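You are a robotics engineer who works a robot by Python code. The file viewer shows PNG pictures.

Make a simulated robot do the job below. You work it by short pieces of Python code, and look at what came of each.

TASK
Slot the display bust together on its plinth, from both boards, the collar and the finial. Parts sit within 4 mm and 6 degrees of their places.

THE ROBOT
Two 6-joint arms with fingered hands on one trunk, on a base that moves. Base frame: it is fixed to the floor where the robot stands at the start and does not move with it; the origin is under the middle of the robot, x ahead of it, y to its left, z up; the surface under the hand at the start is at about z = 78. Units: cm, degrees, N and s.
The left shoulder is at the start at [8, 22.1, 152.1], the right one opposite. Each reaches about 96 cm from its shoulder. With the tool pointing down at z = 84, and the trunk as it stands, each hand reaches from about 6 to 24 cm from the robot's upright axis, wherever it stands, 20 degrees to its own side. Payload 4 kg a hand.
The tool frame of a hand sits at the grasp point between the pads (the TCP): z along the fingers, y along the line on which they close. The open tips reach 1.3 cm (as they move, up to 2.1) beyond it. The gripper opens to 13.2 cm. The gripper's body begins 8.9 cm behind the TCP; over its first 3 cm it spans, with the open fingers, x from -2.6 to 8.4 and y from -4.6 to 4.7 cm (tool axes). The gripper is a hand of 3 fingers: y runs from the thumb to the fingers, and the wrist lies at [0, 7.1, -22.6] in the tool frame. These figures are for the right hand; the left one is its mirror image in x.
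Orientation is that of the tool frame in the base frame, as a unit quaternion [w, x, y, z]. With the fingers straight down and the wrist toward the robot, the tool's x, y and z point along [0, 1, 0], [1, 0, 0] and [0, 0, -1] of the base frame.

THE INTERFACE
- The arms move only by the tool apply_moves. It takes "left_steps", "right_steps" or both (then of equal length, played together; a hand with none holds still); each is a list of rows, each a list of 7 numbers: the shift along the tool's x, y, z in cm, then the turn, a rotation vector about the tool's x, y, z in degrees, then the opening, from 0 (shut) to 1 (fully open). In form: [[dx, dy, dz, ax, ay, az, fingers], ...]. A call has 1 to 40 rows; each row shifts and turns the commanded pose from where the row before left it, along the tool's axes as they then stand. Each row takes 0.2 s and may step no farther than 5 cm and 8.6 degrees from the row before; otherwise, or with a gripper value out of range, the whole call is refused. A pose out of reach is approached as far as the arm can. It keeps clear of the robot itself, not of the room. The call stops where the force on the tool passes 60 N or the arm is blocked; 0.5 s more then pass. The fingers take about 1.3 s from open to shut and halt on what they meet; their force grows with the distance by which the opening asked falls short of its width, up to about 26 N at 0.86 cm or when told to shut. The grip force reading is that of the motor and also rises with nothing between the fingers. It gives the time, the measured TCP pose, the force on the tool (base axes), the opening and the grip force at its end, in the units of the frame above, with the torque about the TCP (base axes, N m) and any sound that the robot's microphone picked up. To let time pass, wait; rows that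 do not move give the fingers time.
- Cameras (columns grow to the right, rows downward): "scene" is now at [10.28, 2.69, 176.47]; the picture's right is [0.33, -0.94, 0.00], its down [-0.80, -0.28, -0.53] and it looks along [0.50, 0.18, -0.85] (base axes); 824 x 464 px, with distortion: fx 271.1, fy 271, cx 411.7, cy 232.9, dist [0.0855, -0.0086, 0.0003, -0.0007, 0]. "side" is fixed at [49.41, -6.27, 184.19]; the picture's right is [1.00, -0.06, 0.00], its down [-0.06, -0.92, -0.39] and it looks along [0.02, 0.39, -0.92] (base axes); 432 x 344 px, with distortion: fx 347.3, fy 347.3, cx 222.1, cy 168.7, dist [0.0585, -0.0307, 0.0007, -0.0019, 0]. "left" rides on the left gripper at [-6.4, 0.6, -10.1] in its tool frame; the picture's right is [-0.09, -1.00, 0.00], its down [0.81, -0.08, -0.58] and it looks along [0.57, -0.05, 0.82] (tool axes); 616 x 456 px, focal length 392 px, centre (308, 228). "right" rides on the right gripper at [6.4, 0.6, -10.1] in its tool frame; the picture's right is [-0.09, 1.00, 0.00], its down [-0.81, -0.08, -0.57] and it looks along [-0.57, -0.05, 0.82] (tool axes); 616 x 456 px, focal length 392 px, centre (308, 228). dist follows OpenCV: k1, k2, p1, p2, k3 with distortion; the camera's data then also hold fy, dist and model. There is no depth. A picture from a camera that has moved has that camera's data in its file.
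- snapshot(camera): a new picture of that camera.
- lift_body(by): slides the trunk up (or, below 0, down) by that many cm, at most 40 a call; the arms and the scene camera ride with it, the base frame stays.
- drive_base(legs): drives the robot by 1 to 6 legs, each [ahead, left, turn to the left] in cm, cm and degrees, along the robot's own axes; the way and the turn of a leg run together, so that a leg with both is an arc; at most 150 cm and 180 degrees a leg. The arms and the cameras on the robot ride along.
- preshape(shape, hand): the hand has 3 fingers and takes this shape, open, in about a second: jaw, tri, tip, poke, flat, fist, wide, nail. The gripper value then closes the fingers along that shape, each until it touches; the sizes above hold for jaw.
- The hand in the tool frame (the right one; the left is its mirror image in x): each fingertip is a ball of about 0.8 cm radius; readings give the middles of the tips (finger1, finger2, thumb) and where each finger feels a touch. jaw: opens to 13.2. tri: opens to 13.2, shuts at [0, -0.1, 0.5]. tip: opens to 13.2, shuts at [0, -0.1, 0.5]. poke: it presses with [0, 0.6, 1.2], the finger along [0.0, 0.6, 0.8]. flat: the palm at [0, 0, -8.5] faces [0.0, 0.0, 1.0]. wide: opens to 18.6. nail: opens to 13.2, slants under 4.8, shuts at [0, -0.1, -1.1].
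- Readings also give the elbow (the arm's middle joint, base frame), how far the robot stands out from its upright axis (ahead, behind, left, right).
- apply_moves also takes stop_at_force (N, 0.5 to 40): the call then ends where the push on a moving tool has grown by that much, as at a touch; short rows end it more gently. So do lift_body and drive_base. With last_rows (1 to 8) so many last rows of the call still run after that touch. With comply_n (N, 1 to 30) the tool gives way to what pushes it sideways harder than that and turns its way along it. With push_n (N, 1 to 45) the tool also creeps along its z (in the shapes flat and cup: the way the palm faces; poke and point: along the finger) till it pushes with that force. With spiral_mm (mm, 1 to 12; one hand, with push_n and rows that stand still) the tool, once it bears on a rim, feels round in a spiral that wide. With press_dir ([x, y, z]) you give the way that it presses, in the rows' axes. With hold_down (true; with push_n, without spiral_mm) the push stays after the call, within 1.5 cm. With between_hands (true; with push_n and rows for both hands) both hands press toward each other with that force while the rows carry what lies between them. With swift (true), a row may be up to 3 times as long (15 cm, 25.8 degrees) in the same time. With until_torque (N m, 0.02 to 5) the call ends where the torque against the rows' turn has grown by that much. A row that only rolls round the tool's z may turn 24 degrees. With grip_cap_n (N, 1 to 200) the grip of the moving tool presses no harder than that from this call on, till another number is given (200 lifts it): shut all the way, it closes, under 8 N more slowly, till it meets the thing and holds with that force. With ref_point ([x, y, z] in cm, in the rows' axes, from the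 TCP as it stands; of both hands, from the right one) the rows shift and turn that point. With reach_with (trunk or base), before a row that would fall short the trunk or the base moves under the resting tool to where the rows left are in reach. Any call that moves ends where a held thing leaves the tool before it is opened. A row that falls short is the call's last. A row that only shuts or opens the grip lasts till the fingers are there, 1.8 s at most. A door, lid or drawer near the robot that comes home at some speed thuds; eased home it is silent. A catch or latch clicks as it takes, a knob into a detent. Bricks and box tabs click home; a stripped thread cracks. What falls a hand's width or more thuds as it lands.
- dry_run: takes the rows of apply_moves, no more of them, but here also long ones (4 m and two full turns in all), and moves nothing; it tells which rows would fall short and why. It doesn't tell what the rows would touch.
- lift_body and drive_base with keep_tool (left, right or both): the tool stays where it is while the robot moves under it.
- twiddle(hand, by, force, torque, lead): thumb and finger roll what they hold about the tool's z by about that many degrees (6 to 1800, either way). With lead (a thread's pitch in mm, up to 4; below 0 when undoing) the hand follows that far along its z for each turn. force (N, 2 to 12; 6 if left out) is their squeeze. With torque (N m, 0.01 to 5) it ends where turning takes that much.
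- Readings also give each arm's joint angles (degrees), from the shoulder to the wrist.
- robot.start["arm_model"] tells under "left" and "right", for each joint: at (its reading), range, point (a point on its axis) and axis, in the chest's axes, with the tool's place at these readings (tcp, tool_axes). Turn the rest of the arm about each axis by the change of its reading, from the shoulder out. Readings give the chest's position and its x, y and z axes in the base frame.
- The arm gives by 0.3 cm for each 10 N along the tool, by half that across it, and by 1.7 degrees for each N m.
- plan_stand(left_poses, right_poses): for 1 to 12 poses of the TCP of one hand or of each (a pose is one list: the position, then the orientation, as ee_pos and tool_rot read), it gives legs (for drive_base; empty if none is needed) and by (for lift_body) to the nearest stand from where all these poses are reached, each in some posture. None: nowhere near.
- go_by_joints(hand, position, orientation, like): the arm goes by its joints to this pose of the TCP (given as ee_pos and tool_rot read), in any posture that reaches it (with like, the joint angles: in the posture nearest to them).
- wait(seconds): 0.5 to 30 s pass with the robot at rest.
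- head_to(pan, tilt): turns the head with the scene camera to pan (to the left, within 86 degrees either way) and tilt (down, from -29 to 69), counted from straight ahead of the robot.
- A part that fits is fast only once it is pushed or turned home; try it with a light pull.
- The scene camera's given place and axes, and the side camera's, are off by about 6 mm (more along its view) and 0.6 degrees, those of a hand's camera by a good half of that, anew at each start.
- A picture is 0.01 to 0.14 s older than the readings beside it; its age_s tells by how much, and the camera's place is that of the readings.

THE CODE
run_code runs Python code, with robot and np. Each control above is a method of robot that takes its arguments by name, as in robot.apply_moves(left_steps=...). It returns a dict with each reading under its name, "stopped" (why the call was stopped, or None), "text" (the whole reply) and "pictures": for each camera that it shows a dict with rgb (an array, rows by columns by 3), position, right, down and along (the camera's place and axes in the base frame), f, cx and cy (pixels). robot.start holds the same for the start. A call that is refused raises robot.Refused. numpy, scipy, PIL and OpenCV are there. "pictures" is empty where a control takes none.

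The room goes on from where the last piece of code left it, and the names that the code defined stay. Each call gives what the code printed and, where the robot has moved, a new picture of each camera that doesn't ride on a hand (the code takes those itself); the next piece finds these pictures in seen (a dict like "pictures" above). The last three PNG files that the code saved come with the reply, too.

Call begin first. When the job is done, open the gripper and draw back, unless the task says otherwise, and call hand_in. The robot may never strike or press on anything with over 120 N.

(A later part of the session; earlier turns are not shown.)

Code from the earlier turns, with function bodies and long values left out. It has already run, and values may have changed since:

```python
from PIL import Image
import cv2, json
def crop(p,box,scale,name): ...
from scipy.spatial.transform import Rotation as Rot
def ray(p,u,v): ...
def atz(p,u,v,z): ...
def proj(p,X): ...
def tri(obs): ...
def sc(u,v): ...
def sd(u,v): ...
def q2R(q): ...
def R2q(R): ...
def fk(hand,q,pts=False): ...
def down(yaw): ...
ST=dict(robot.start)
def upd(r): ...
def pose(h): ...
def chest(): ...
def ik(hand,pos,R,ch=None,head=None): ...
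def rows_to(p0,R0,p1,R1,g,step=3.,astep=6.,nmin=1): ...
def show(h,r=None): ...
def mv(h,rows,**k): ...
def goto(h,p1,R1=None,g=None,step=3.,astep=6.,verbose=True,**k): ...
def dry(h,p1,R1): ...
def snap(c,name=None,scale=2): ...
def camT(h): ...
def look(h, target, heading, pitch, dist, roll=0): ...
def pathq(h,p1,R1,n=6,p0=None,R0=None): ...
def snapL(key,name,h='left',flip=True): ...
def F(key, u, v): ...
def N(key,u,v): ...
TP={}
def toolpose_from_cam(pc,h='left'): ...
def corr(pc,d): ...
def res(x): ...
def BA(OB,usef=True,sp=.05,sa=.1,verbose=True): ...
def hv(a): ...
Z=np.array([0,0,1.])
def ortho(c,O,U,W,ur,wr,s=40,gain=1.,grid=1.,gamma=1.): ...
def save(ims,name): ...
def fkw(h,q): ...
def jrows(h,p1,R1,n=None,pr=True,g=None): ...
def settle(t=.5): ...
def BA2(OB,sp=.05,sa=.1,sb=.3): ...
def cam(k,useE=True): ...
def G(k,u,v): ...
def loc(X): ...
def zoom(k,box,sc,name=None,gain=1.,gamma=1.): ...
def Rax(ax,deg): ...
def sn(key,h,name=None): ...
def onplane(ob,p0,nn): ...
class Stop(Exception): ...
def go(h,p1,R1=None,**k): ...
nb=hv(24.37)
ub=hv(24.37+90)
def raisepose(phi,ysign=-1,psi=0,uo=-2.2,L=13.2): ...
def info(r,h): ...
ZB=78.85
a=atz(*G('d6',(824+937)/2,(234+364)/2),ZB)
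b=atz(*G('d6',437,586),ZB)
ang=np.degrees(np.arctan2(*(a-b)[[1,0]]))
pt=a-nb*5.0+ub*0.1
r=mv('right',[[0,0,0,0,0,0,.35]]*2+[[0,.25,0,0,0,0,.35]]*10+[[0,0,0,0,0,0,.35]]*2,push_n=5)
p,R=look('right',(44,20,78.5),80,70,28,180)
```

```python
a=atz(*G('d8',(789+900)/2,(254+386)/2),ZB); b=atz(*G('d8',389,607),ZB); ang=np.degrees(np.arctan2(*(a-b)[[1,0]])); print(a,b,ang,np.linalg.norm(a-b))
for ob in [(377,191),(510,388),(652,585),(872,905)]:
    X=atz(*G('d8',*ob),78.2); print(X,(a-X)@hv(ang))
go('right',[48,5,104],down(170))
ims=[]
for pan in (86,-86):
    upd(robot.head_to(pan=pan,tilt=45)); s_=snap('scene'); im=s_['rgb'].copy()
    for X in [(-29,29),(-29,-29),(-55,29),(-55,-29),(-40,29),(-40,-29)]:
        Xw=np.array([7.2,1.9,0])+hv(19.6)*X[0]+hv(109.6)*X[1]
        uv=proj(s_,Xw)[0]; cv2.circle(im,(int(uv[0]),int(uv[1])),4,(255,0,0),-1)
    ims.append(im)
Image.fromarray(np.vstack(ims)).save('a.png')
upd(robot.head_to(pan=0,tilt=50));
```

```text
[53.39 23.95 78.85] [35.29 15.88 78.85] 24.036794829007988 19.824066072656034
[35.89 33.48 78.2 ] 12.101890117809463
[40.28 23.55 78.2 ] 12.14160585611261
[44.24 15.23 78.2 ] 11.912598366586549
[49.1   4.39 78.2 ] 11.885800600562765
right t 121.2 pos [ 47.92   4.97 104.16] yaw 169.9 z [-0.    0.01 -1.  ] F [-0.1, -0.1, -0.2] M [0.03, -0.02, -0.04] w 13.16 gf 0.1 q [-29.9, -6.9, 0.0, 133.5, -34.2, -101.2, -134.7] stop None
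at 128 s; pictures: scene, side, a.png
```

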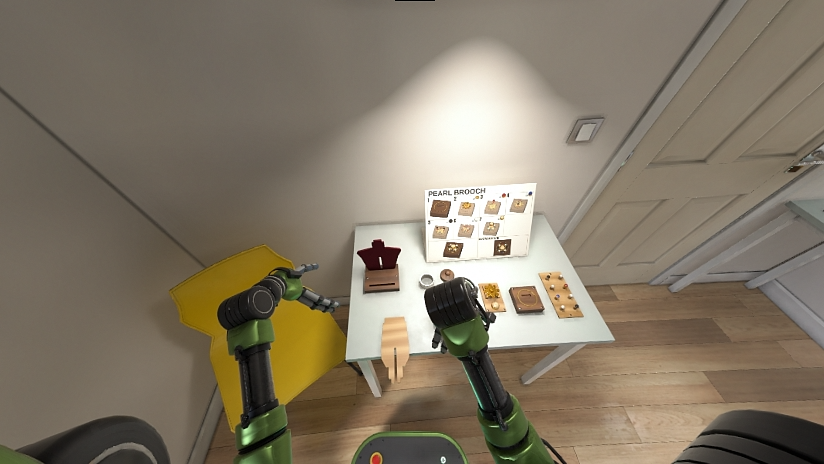

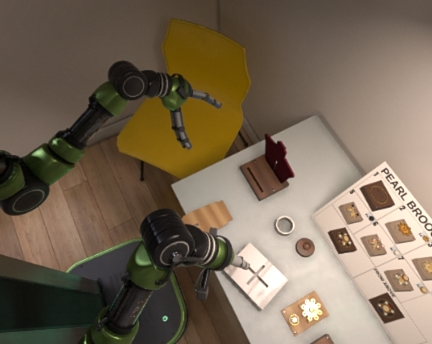

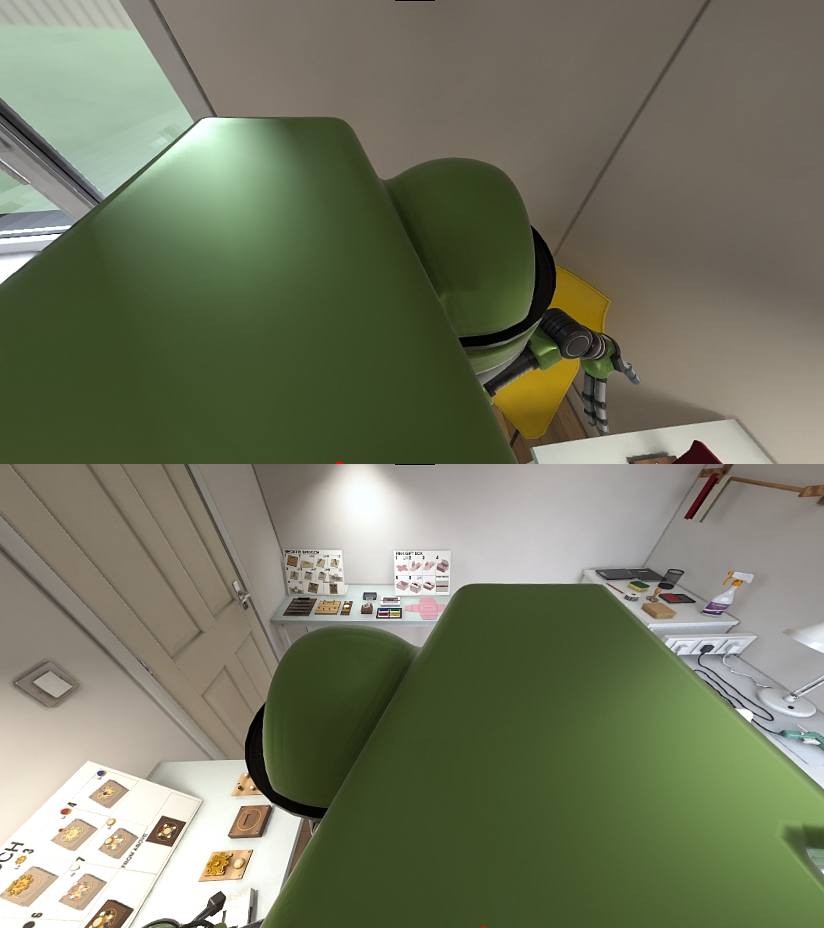

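```python
def rel(X): d=X-np.array([7.2,1.9,0]); return np.array([d@hv(19.6),d@hv(109.6),d[2]])
for uv in [(790,705-464),(810,740-464),(700,690-464),(585,570-464),(735,625-464),(800,765-464)]:
    print(uv,rel(atz(s_,*uv,76)))
# can the left camera look backwards along the robot's left side?
for hd,pt,roll in [(200,45,0),(200,55,0),(210,50,180),(200,50,90),(200,50,-90)]:
  for cp in [(15,55,115),(0,62,110)]:
    aa=hv(hd)*np.cos(np.radians(pt))-Z*np.sin(np.radians(pt))
    p,R=look('left',np.array(cp)+aa*30,hd,pt,30,roll); q=ik('left',p,R); print(hd,pt,roll,cp,R[:,2],None if q is None else q.round(0))
for hd,pt,roll in [(190,45,0),(190,50,180),(190,50,90),(190,50,-90)]:
  for cp in [(45,-40,112),(25,-55,112)]:
    aa=hv(hd)*np.cos(np.radians(pt))-Z*np.sin(np.radians(pt))
    p,R=look('right',np.array(cp)+aa*30,hd,pt,30,roll); q=ik('right',p,R); print('R',hd,pt,roll,cp,R[:,2],None if q is None else q.round(0))
print(ST['left_joint angles'],ST['right_joint angles'])
```

```text
(790, 241) [-158.31 -113.5    76.  ]
(810, 276) [-149.36  -93.56   76.  ]
(700, 226) [-128.76 -121.18   76.  ]
(585, 106) [-130.86 -276.53   76.  ]
(735, 161) [-184.08 -183.77   76.  ]
(800, 301) [-136.05  -80.94   76.  ]
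200 45 0 (15, 55, 115) [-0.93 -0.34 -0.17] [  31.   -4.    0.  103.  -82. -110.  176.]
200 45 0 (0, 62, 110) [-0.93 -0.34 -0.17] [  58.   -4.    0.   95.  -79.  -82. -180.]
200 55 0 (15, 55, 115) [-0.89 -0.32 -0.34] [  30.   -3.    0.  106.  -75. -110. -178.]
200 55 0 (0, 62, 110) [-0.89 -0.32 -0.34] [  57.   -4.    0.   98.  -71.  -83. -178.]
210 50 180 (15, 55, 115) [-0.07 -0.04 -1.  ] [  70.    0.    0.  127.   44. -162.   65.]
210 50 180 (0, 62, 110) [-0.07 -0.04 -1.  ] [  91.   11.    0.  105.   -2. -157.    4.]
200 50 90 (15, 55, 115) [-0.69  0.36 -0.63] [  39.  -22.    0.  142.  -16. -101.  109.]
200 50 90 (0, 62, 110) [-0.69  0.36 -0.63] [ 80. -18.   0. 130.  -0. -89.  73.]
200 50 -90 (15, 55, 115) [-0.3  -0.72 -0.62] [  54.   13.    0.   90. -101. -149. -137.]
200 50 -90 (0, 62, 110) [-0.3  -0.72 -0.62] [  73.   21.    0.   70.  -84. -131. -117.]
R 190 45 0 (45, -40, 112) [-0.97 -0.17 -0.17] [  42.   -0.    0.   95.  -80. -107. -179.]
R 190 45 0 (25, -55, 112) [-0.97 -0.17 -0.17] [ 83.  -8.   0. 103. -76. -68. 173.]
R 190 50 180 (45, -40, 112) [-0.09 -0.02 -1.  ] [  78.    4.    0.  119.   22. -161.   37.]
R 190 50 180 (25, -55, 112) [-0.09 -0.02 -1.  ] None
R 190 50 90 (45, -40, 112) [-0.62  0.47 -0.63] [  64.   16.    0.   81.  -92. -149. -125.]
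R 190 50 90 (25, -55, 112) [-0.62  0.47 -0.63] [  93.   20.    0.   75.  -87. -120. -123.]
R 190 50 -90 (45, -40, 112) [-0.42 -0.66 -0.63] [ 51. -20.   0. 135. -15. -97. 108.]
R 190 50 -90 (25, -55, 112) [-0.42 -0.66 -0.63] None
[20.6, -9.9, 0.0, 119.3, 24.6, -58.1, -158.6] [-29.8, -6.9, 0.0, 133.4, -34.2, -101.2, -134.8]
at 128 s; pictures: none, as the robot has not moved
```

```python
for i in range(2):
    t=ST['time_s']; r=upd(robot.drive_base(legs=[[-11,0,0]])); print(r['stopped'],ST['time_s']-t,ST['robot x, y, heading'])
    if r['stopped']: raise Stop()
ch,hd=chest()
p,R=pose('left'); print(ik('left',p,R,ch-Z*24,hd))
r=upd(robot.lift_body(by=-24,keep_tool='left')); print(r['stopped'],ST['chest position']); show('left'); show('right')
```

```text
None 2.1000000000000227 [-3.2, -1.71, 19.7]
None 2.0 [-13.53, -5.39, 19.5]
[  20.9    14.43    0.    140.     21.21 -100.23 -141.23]
None [-13.29, -5.32, 123.34]
left t 136.5 pos [ 26.56  35.31 100.32] yaw -129.3 z [ 0.52 -0.37 -0.77] F [0.8, 0.2, -0.6] M [-0.02, 0.02, -0.02] w 13.16 gf 0.0 q [20.5, 14.5, 0.0, 140.8, 21.0, -100.7, -140.9] stop None
right t 136.5 pos [27.27 -2.68 80.28] yaw 169.8 z [-0.  0. -1.] F [-1.1, 0.2, 0.1] M [-0.02, 0.0, 0.02] w 13.16 gf 0.1 q [-29.8, -7.0, 0.0, 133.4, -34.2, -101.1, -134.7] stop None
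at 136 s; pictures: scene, side
```

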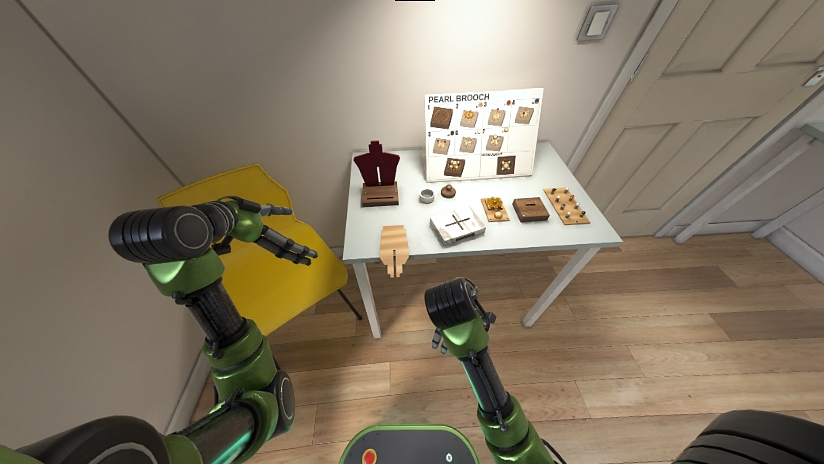

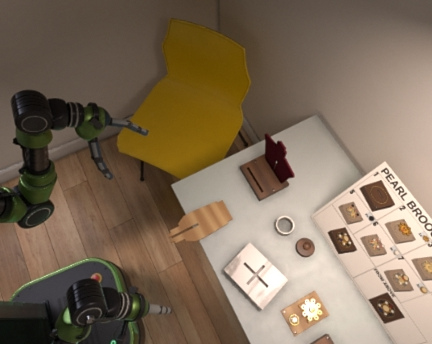

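```python
nb=hv(24.05); ub=hv(114.05); T0=np.array([53.39,23.95,78.45])
for L in (23,18,13.7):
    p,R=raisepose(0,L=L); print(L,p,ik('right',p,R))
for phi in (15,30,45,60,75,90):
    p,R=raisepose(phi,L=13.7); print(phi,p,ik('right',p,R))
p,R=raisepose(0,L=23)
rows=jrows('right',p,R,g=.4); print(len(rows)); print(robot.dry_run(right_steps=rows)['text'])
```

```text
23 [33.28 12.57 78.45] [ -47.9    -8.68    0.     80.27 -146.12  -70.84  -43.63]
18 [37.85 14.61 78.45] [ -41.96   -2.87    0.     74.43 -149.81  -67.87  -38.51]
13.7 [41.78 16.36 78.45] [ -37.87    2.77    0.     68.09 -152.69  -66.62  -34.46]
15 [42.2  16.55 82.  ] [ -38.38   -2.54    0.     90.83 -131.21  -42.15  -56.04]
30 [43.45 17.11 85.3 ] [ -36.76   -0.1     0.    103.97  -86.28  -31.74 -100.59]
45 [45.44 17.99 88.14] [ -33.6     8.61    0.    108.37  -45.49  -42.69 -140.43]
60 [48.03 19.15 90.31] [ -29.83   21.11    0.    103.78  -27.58  -60.08 -156.22]
75 [51.05 20.5  91.68] [ -26.23   34.93    0.     90.45  -18.41  -73.41 -161.73]
90 [54.29 21.94 92.15] [ -23.17   49.98    0.     67.45  -12.07  -79.36 -163.28]
[31.98 -4.18 77.79] [ 0.24 -0.11 -0.97]
[36.22 -5.17 77.46] [ 0.51 -0.23 -0.83]
[39.17 -4.04 78.91] [ 0.77 -0.26 -0.59]
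[39.86  0.15 80.66] [ 0.94 -0.13 -0.3 ]
[37.42  6.93 80.65] [ 0.99  0.14 -0.08]
[33.28 12.57 78.45] [0.91 0.41 0.  ]
23
every row is in reach
right fingertips at the last pose, as now bent (base frame): [[34.3, 11.8, 71.0], [33.4, 14.0, 71.0], [33.8, 12.9, 85.9]]
at 136 s; pictures: scene, side
```

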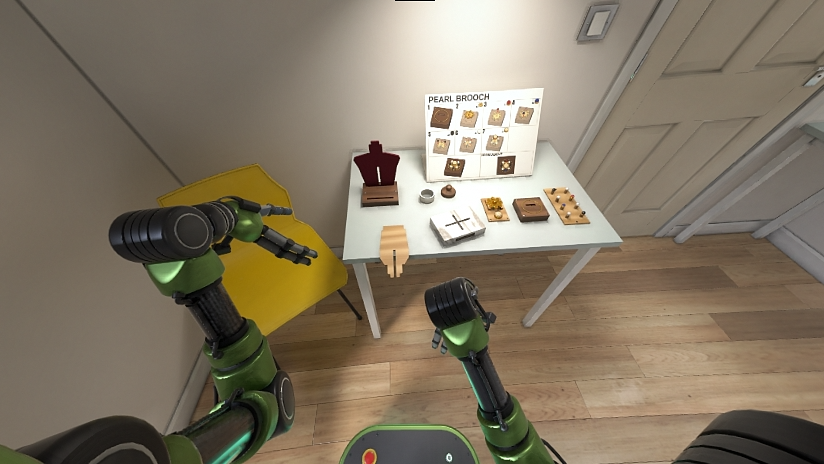

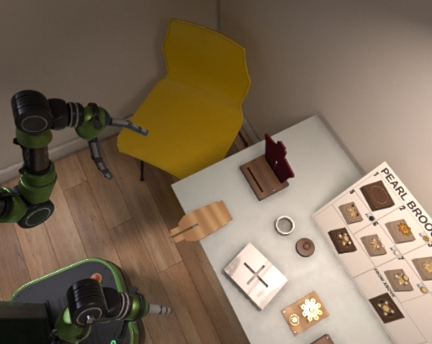

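```python
p,R=raisepose(0,L=26,uo=-3)
rows=jrows('right',p,R,g=.4); t=robot.dry_run(right_steps=rows)['text']; print(t)
assert 'every row' in t
r=mv('right',rows); show('right')
for a_ in [(-50,35,32),(-40,40,32),(-60,30,32)]:
    pl,Rl=look('left',(42,19,80),*a_,180); print(a_,pl,ik('left',pl,Rl),'wrist',pl+Rl@[0,7.1,-22.6])
settle(); sn('k0','right','a.png')
```

```text
[31.32 -4.31 77.66] [ 0.23 -0.11 -0.97]
[35.02 -5.45 77.14] [ 0.5  -0.23 -0.84]
[37.56 -4.59 78.41] [ 0.75 -0.26 -0.6 ]
[37.95 -0.82 80.12] [ 0.94 -0.13 -0.32]
[35.23  5.41 80.32] [ 0.99  0.14 -0.09]
[30.87 10.61 78.45] [0.91 0.41 0.  ]
every row is in reach
right fingertips at the last pose, as now bent (base frame): [[31.9, 9.8, 71.0], [30.9, 12.0, 71.0], [31.3, 10.9, 85.9]]
right t 141.6 pos [31.12 10.7  78.45] yaw 38.6 z [0.91 0.41 0.  ] F [0.2, 0.6, 0.6] M [0.02, 0.0, 0.03] w 5.29 gf 0.0 q [-50.8, -12.6, 0.0, 83.9, -144.6, -73.2, -45.8] stop None
(-50, 35, 32) [31.29 31.65 91.05] [   5.12   14.01    0.    126.55    7.74  -95.59 -158.69] wrist [ 20.54  33.39 112.09]
(-40, 40, 32) [30.04 28.93 92.45] [  -3.46   14.24    0.    131.17   -8.7  -102.56 -151.19] wrist [ 20.58  27.59 114.13]
(-60, 30, 32) [33.2  34.09 89.56] [  11.61   16.48    0.    117.69   22.79  -90.84 -167.72] wrist [ 22.02  39.24 109.8 ]
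at 142 s; pictures: scene, side, a.png
```

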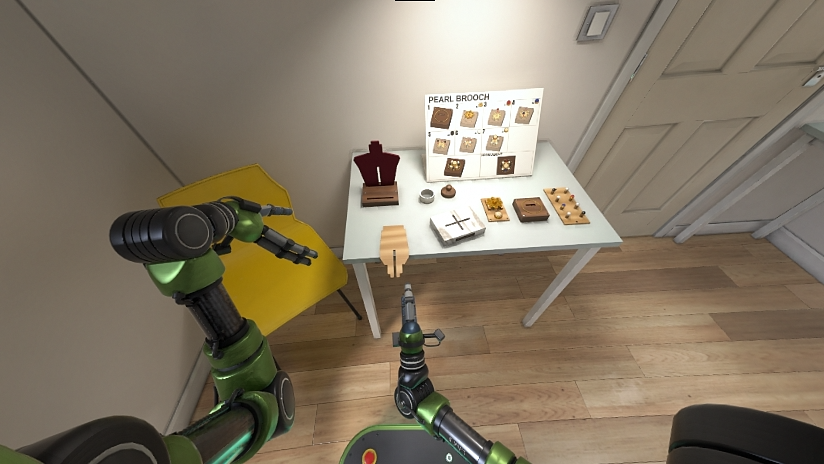

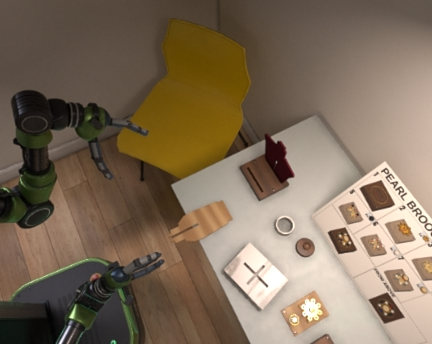

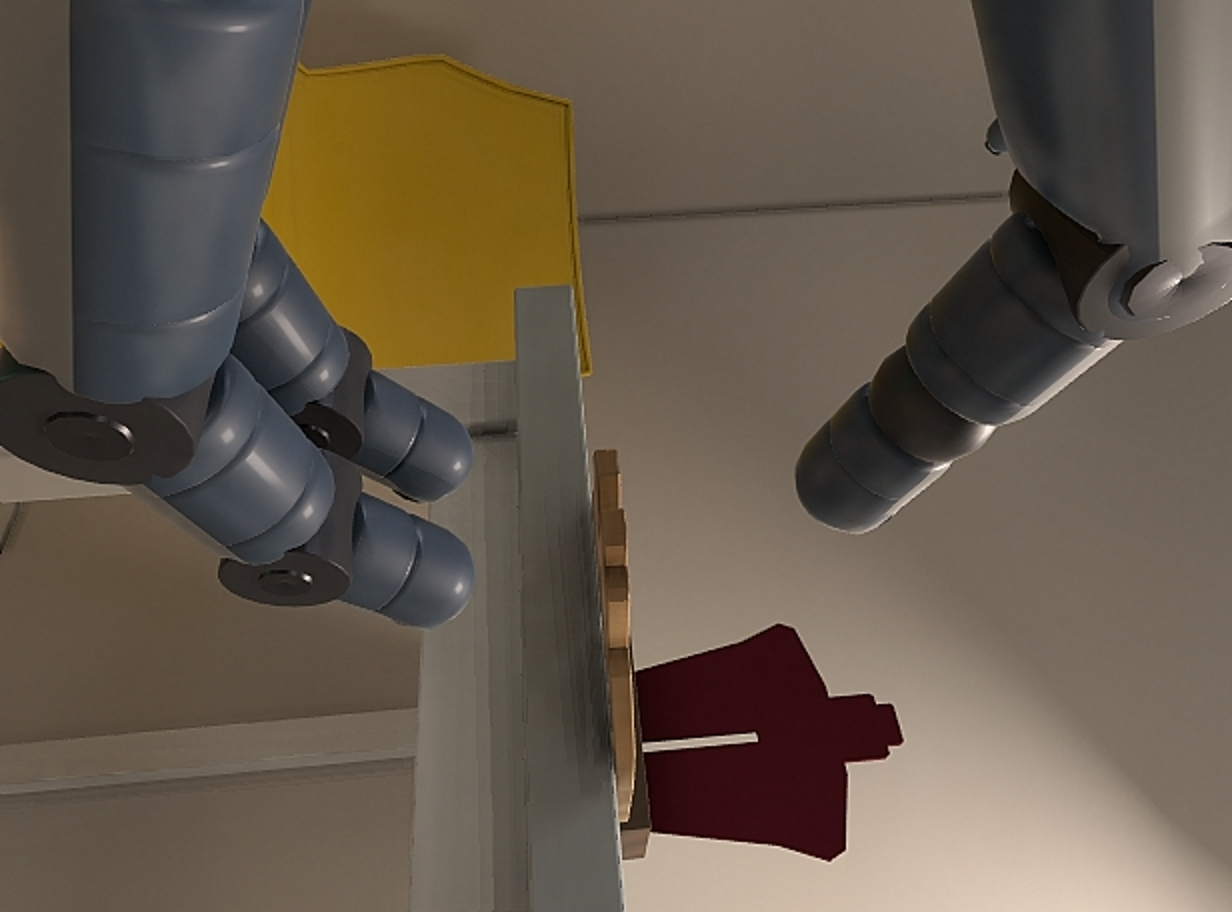

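```python
pl,Rl=look('left',(42,19,81),-50,33,36,180); print(pl,ik('left',pl,Rl))
go('left',pl,Rl)
p,R=raisepose(0,L=18,uo=-2.1); go('right',p,R,step=1.5,g=.3,stop_at_force=4)
p,R=raisepose(0,L=15,uo=-2.1); go('right',p,R,step=1,stop_at_force=4); settle(); show('right'); print(p)
sn('k1','left','a.png'); sn('k1r','right','b.png')
p,R=pose('right')
def tool2(k,pts,h='right'):
    p,R=TP[k][h]; return p+np.array(pts)@R.T
for uv in []: pass
```

```text
[28.89 34.5  93.64] [  11.88   15.74    0.    129.38   14.08 -100.13 -160.4 ]
left t 143.9 pos [28.93 34.56 93.62] yaw -144.8 z [ 0.24 -0.28 -0.93] F [-0.1, -0.3, 0.3] M [-0.02, -0.01, 0.0] w 13.16 gf 0.0 q [11.4, 15.6, 0.0, 130.0, 13.6, -100.2, -160.2] stop None
right t 147.5 pos [37.63 14.85 78.34] yaw -156.6 z [ 0.91  0.41 -0.01] F [0.8, 0.0, -0.1] M [0.0, 0.04, -0.01] w 4.03 gf 0.1 q [-42.4, -3.4, 0.0, 75.4, -149.2, -67.8, -39.2] stop None
right t 149.3 pos [40.64 15.77 78.51] yaw 12.0 z [0.91 0.41 0.  ] F [-0.3, 0.9, 0.5] M [0.01, -0.03, -0.02] w 4.03 gf 0.0 q [-38.8, 0.4, 0.0, 71.1, -152.0, -67.0, -35.7] stop None
right t 149.8 pos [40.65 15.78 78.51] yaw 30.4 z [0.91 0.41 0.  ] F [-0.2, 0.0, -0.3] M [0.02, 0.0, 0.01] w 4.03 gf 0.1 q [-38.8, 0.4, 0.0, 71.1, -151.9, -66.9, -35.7] stop None
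[40.55 15.92 78.45]
at 150 s; pictures: scene, side, a.png, b.png
```

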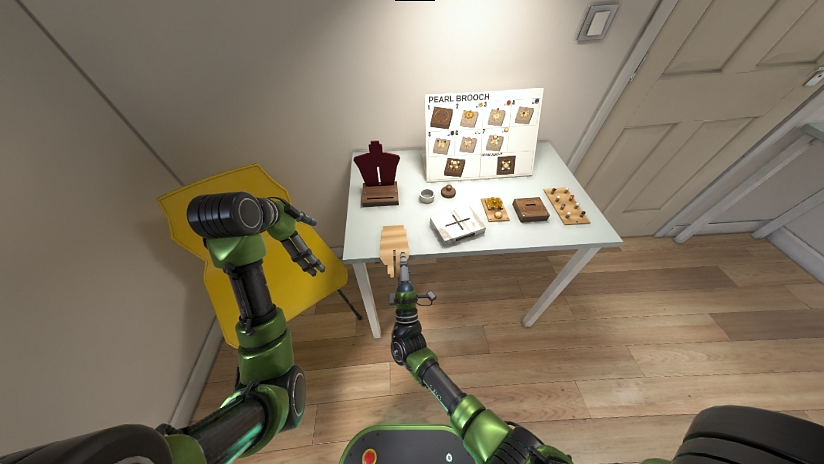

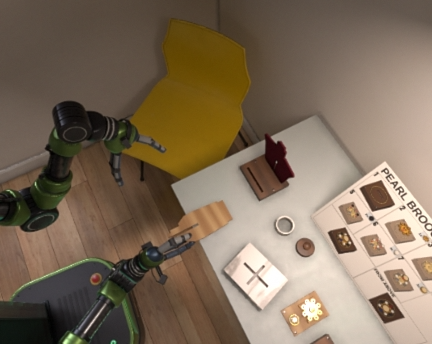

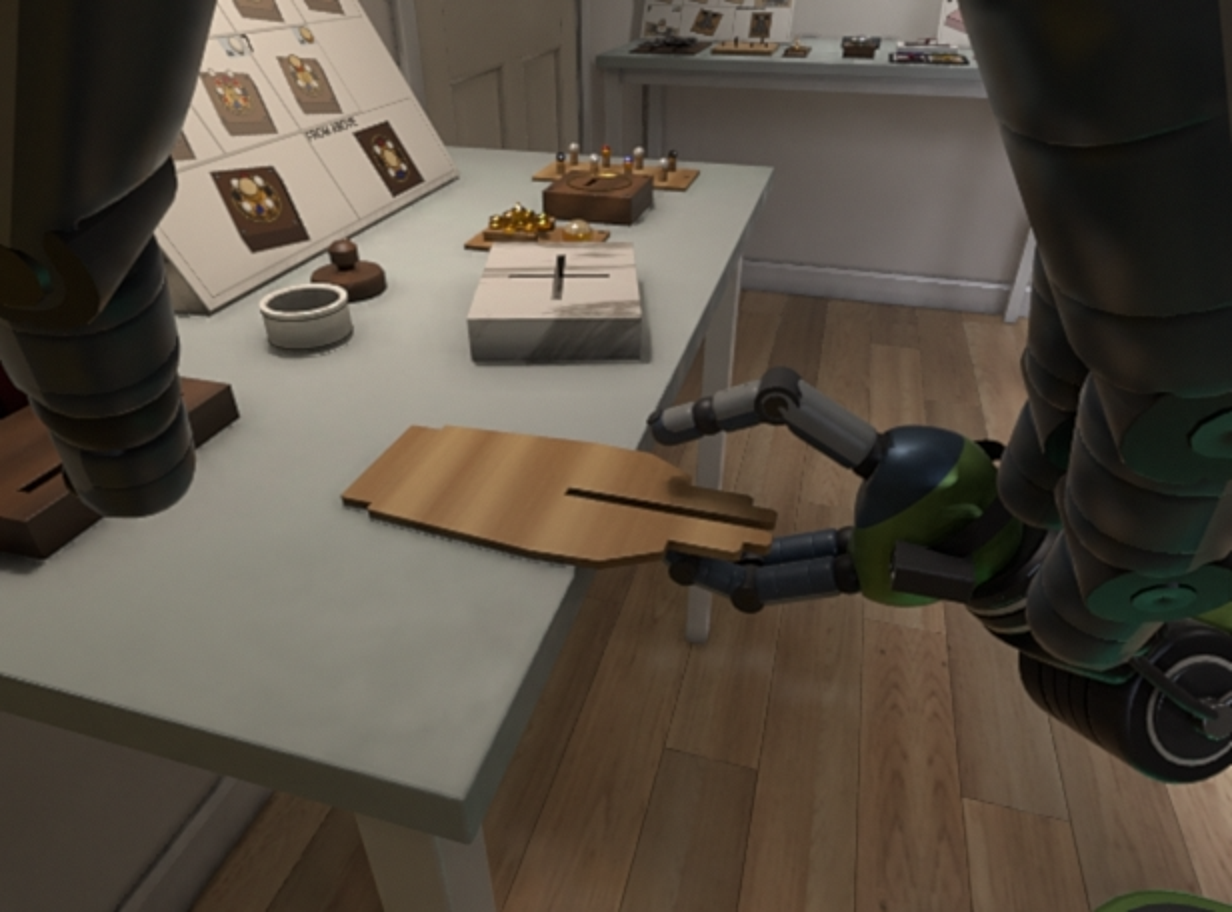

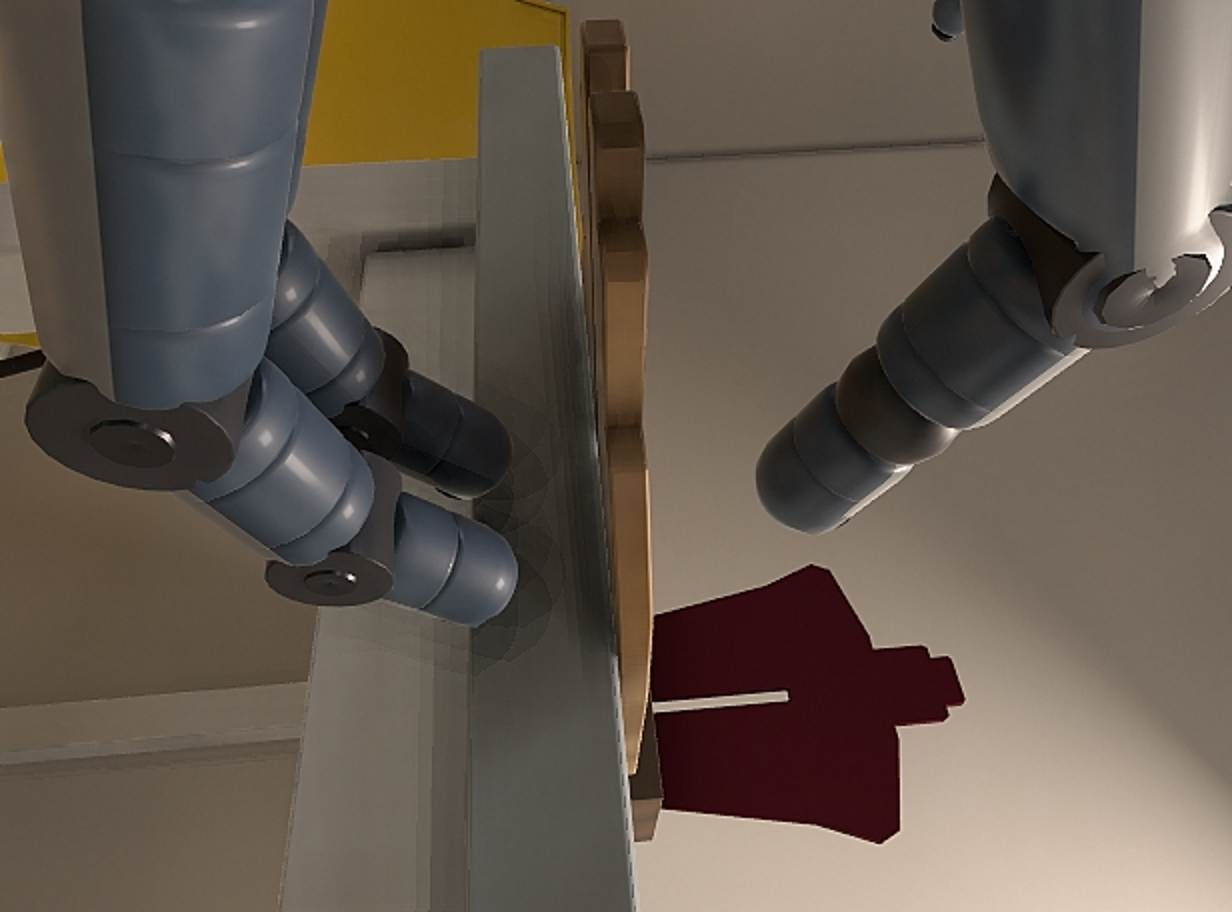

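```python
def bl(X): d=X-T0; return np.array([-d@nb,d@ub,X[2]])
for nm,uv,z in [('slotend',(568,491),78.8),('tenL',(343,496),78.8),('tenR',(411,426),78.8),('shL',(668,541),78.8),('tcorner',(466,800),78.2),('edge',(573,572),78.2),('edge',(660,400),78.2),('plBL',(469,318),81.1),('plFL',(642,318),81.1)]:
    X=atz(*G('k1',*uv),z); print(nm,X,bl(X))
print('tcp',bl(pose('right')[0]))
# thumb tip of right hand as seen by left camera vs. reading
p,R=pose('right'); th=p+R@np.array(ST['right_fingertips'][2]); print(proj(cam('k1'),th),F('k1',668,427)[1:])
# right camera: points on the board's side edge, intersect with known u planes / s planes
for nm,uv,s in [('shoulder lo',(610,428),15.5),('shoulder hi',(644,428),15.5),('step lo',(604,250),18.4),('step hi',(646,250),18.4),('top lo',(594,95),19.75),('top hi',(640,95),19.75)]:
    X=onplane(G('k1r',*uv),T0-nb*s,nb); print(nm,bl(X))
X=onplane(G('k1r',556,47),T0-nb*12,nb); print('table corner',bl(X))
```

```text
slotend [43.67 19.97 78.8 ] [10.5   0.33 78.8 ]
tenL [51.52 27.12 78.8 ] [ 0.42  3.66 78.8 ]
tenR [54.3  21.03 78.8 ] [ 0.36 -3.04 78.8 ]
shL [37.77 19.9  78.8 ] [15.92  2.67 78.8 ]
tcorner [35.36 33.55 78.2 ] [12.55 16.11 78.2 ]
edge [40.04 23.57 78.2 ] [12.35  5.1  78.2 ]
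edge [46.4   9.16 78.2 ] [ 12.41 -10.65  78.2 ]
plBL [58.84 12.68 81.1 ] [ -0.39 -12.52  81.1 ]
plFL [50.56  5.71 81.1 ] [ 10.01 -15.5   81.1 ]
tcp [14.96 -2.27 78.51]
[[282.55 240.74]] (281.5, 242.0)
shoulder lo [15.5  -1.63 78.04]
shoulder hi [15.5  -1.68 78.57]
step lo [18.4  -0.91 78.03]
step hi [18.4  -0.95 78.58]
top lo [19.75  0.42 78.02]
top hi [19.75  0.38 78.6 ]
table corner [12.   16.45 77.81]
at 150 s; pictures: none, as the robot has not moved
```

```python
T0=T0-nb*0.35+ub*0.33; T0[2]=78.42
p,R=raisepose(0,L=13.7,uo=-2.1); go('right',p,R,step=.4,stop_at_force=3); settle(); show('right'); print(p)
r=mv('right',[[0,0,0,0,0,0,g] for g in(.25,.2,.16,.13,.1,.08,.06,.04,0,0)],grip_cap_n=15); r=settle(); show('right'); info(r,'right')
sn('k2','left','a.png'); sn('k2r','right','b.png')
```

```text
right t 150.9 pos [41.28 16.61 78.35] yaw 56.9 z [0.92 0.4  0.  ] F [-0.1, -1.0, 0.0] M [0.02, 0.0, -0.01] w 4.03 gf 0.0 q [-38.7, 2.1, 0.0, 69.1, -152.1, -67.2, -35.5] stop None
right t 151.4 pos [41.3  16.6  78.35] yaw 57.0 z [0.91 0.41 0.  ] F [0.5, -0.3, -1.0] M [-0.03, -0.02, -0.02] w 4.03 gf 0.0 q [-38.7, 2.1, 0.0, 69.1, -152.1, -67.2, -35.4] stop None
[41.28 16.61 78.42]
right t 156.2 pos [41.3  16.6  78.33] yaw 12.0 z [0.91 0.41 0.  ] F [-0.2, -0.5, -0.6] M [-0.03, 0.01, -0.02] w 0.71 gf 15.7 q [-38.7, 2.1, 0.0, 69.2, -152.0, -67.1, -35.5] stop None
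['right_mean force: [0.19, -0.08, -0.18]', 'right_fingertips: [[1.23, 0.8, 0.39], [-1.24, 0.92, 0.53], [-0.01, -0.89, 0.21]]', 'right_touch: [[1.15, 0.27, 0.4], [-1.28, 0.32, 0.56], [0.02, -0.3, 0.24]]'] []
at 156 s; pictures: scene, side, a.png, b.png
```

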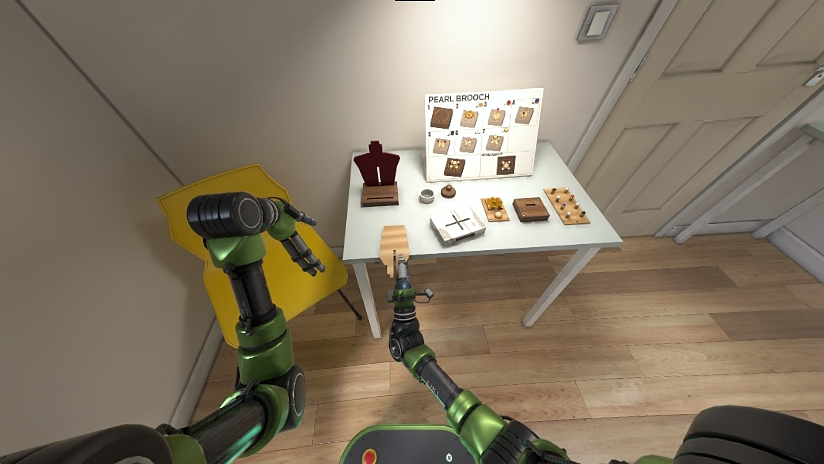

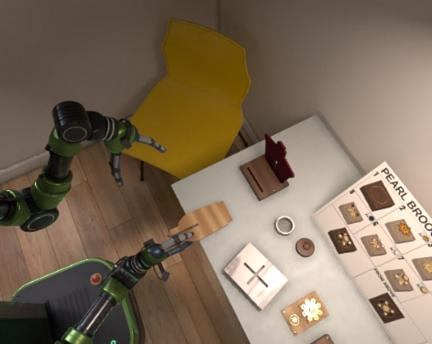

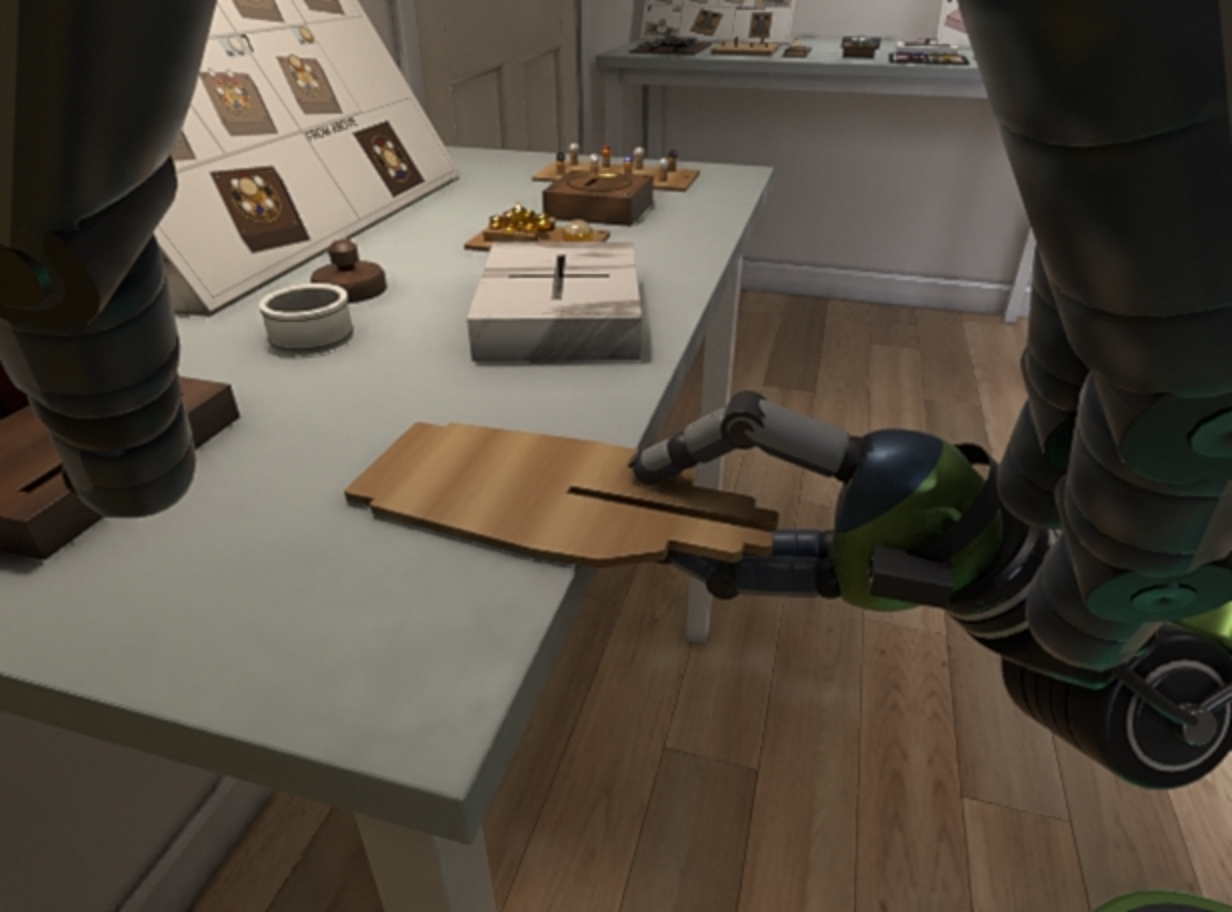

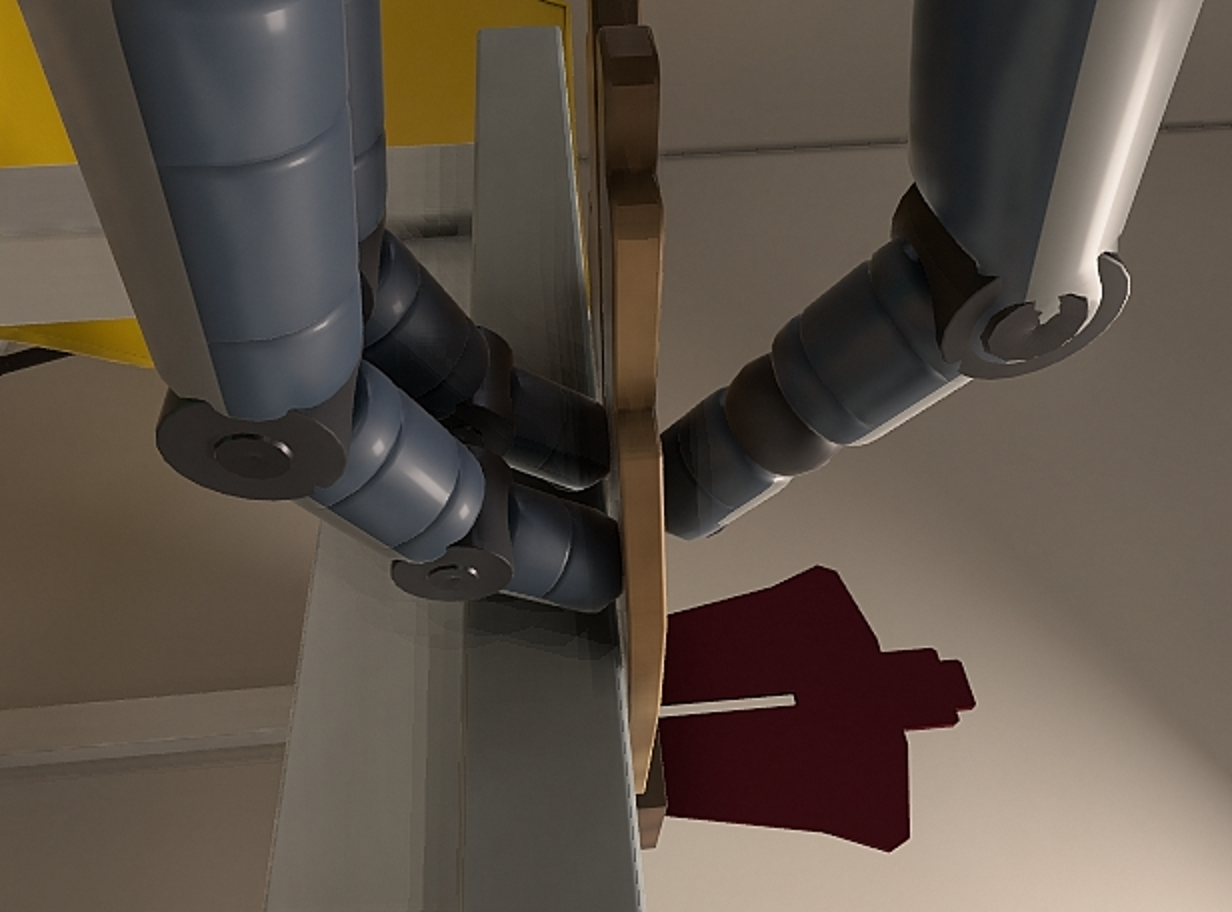

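```python
def chk(r):
    if r['stopped']: raise Stop(r['stopped'])
    return r
chk(mv('right',[[0,-.2,0,0,0,0,0]]*3)); show('right')
# turn about tool x so that z goes from level to down; pivot at the foot
p,R=pose('right'); print((R@Rot.from_euler('x',-10,degrees=True).as_matrix())[:,2])
chk(mv('right',[[0,0,0,-2,0,0,0]]*15,ref_point=[0,0,13.7])); r=settle(); show('right'); info(r,'right')
sn('k3','left','a.png'); sn('k3r','right','b.png')
```

```text
right t 157.2 pos [41.2  16.58 78.85] yaw -33.0 z [0.91 0.41 0.  ] F [0.2, -0.1, -0.7] M [-0.04, 0.02, 0.0] w 0.71 gf 15.2 q [-38.8, 1.6, 0.0, 70.7, -151.8, -66.1, -36.1] stop None
[ 0.9   0.4  -0.17]
right t 161.3 pos [42.74 17.36 85.78] yaw -155.8 z [ 0.8   0.35 -0.5 ] F [-0.1, 0.3, 0.4] M [-0.03, 0.02, 0.01] w 0.71 gf 14.8 q [-38.1, -0.7, 0.0, 105.8, -85.6, -33.5, -102.4] stop None
['right_mean force: [0.25, -0.06, -0.46]', 'right_fingertips: [[1.23, 0.8, 0.39], [-1.17, 0.87, 0.41], [-0.01, -0.89, 0.21]]', 'right_touch: [[1.18, 0.28, 0.4], [-1.12, 0.28, 0.39], [0.04, -0.29, 0.22]]'] []
at 161 s; pictures: scene, side, a.png, b.png
```

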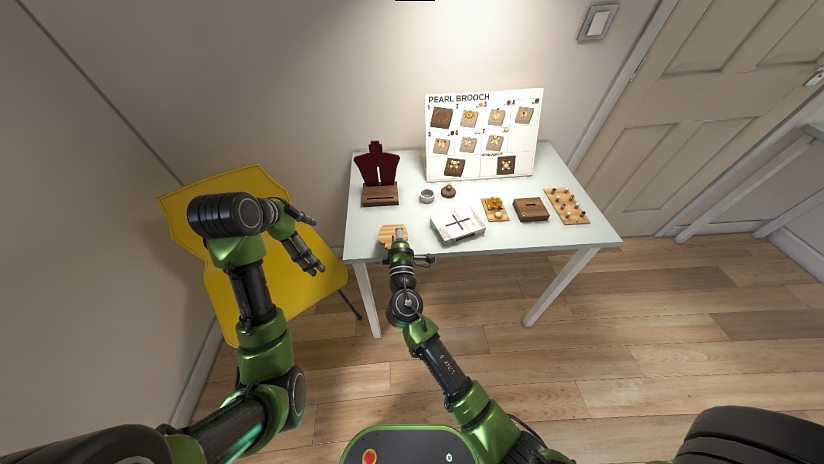

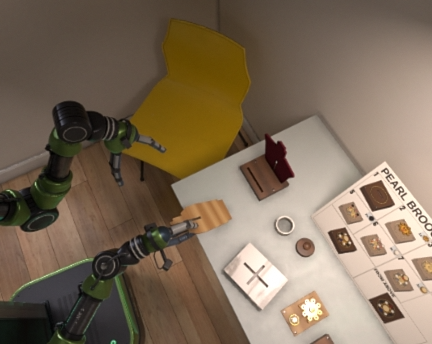

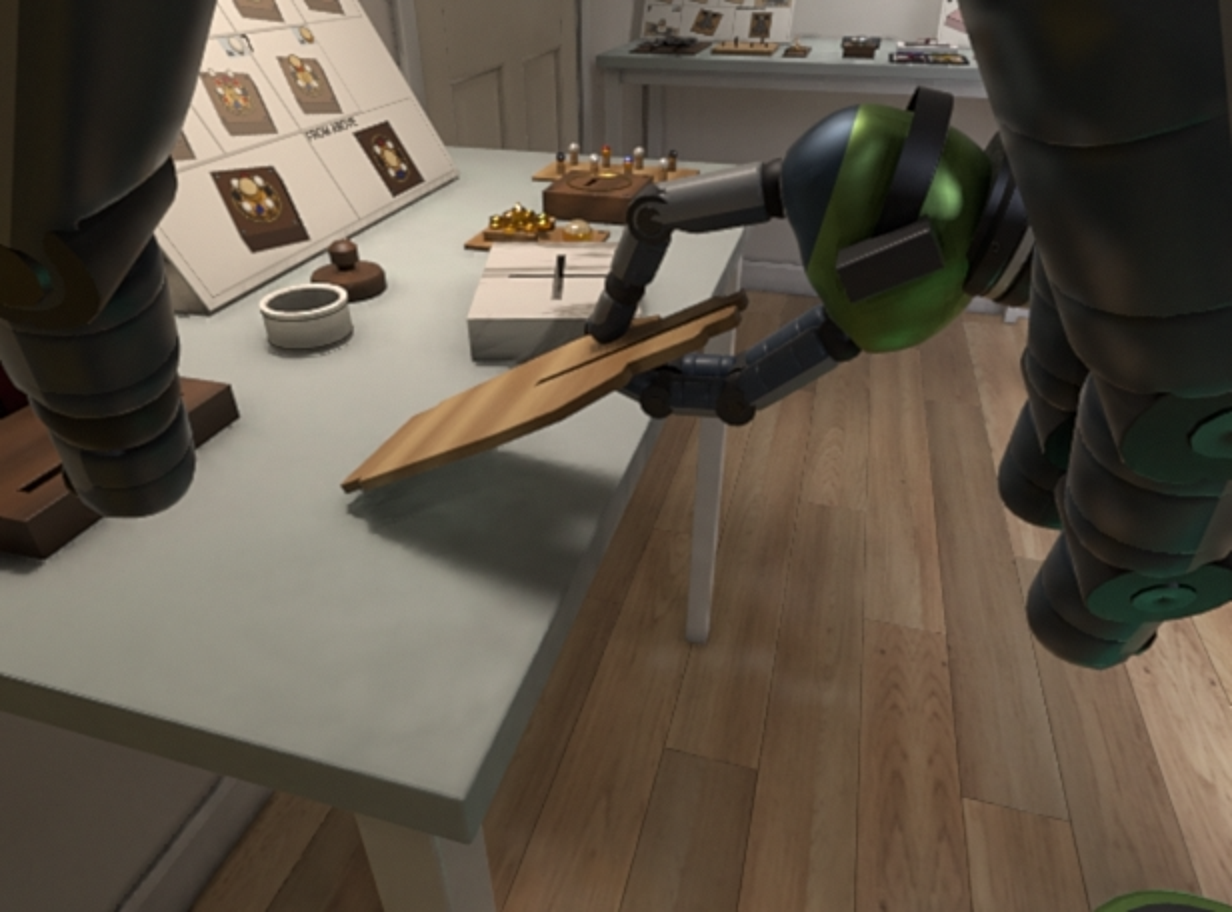

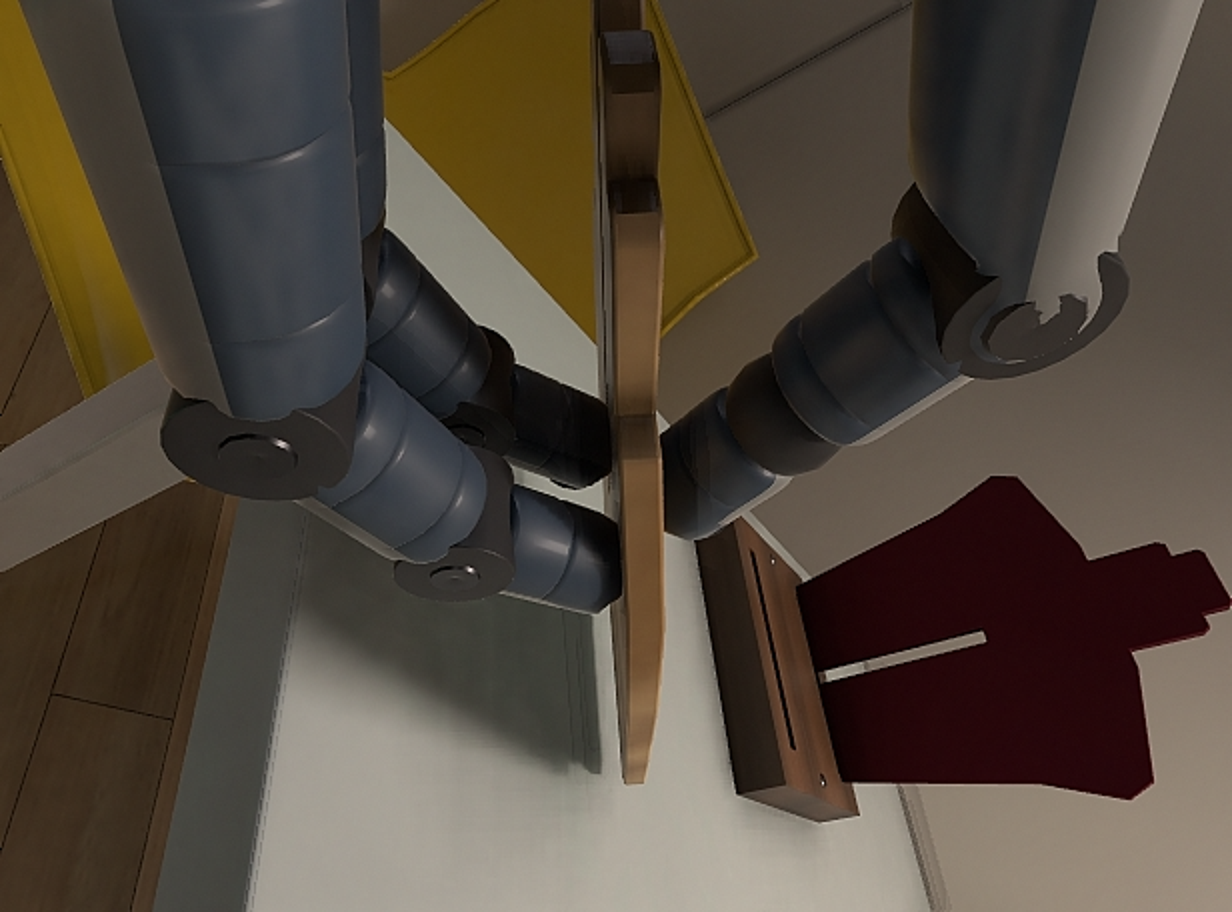

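```python
chk(mv('right',[[0,0,0,-2,0,0,0]]*15,ref_point=[0,0,13.7])); show('right'); sn('k4r','right','c.png')
chk(mv('right',[[0,0,0,-2,0,0,0]]*15,ref_point=[0,0,13.7])); r=settle(); show('right'); info(r,'right')
sn('k5','left','a.png'); sn('k5r','right','b.png')
```

```text
right t 164.7 pos [47.35 19.57 90.82] yaw -156.1 z [ 0.46  0.2  -0.87] F [0.4, 0.4, -0.4] M [-0.05, 0.01, 0.01] w 0.66 gf 14.8 q [-30.7, 20.8, 0.0, 105.9, -28.3, -61.9, -156.1] stop None
right t 168.7 pos [53.62 22.26 92.6 ] yaw -156.3 z [-0.  0. -1.] F [0.2, -0.4, -0.3] M [0.02, 0.02, -0.01] w 0.66 gf 14.5 q [-23.6, 49.3, 0.0, 70.6, -12.4, -81.6, -163.0] stop None
['right_mean force: [-0.37, -0.01, -0.61]', 'right_fingertips: [[1.23, 0.8, 0.39], [-1.21, 0.79, 0.43], [0.04, -0.91, 0.39]]', 'right_touch: [[1.12, 0.35, 0.42], [-1.22, 0.31, 0.35], [0.05, -0.31, 0.34]]'] []
at 169 s; pictures: scene, side, c.png, a.png, b.png
```

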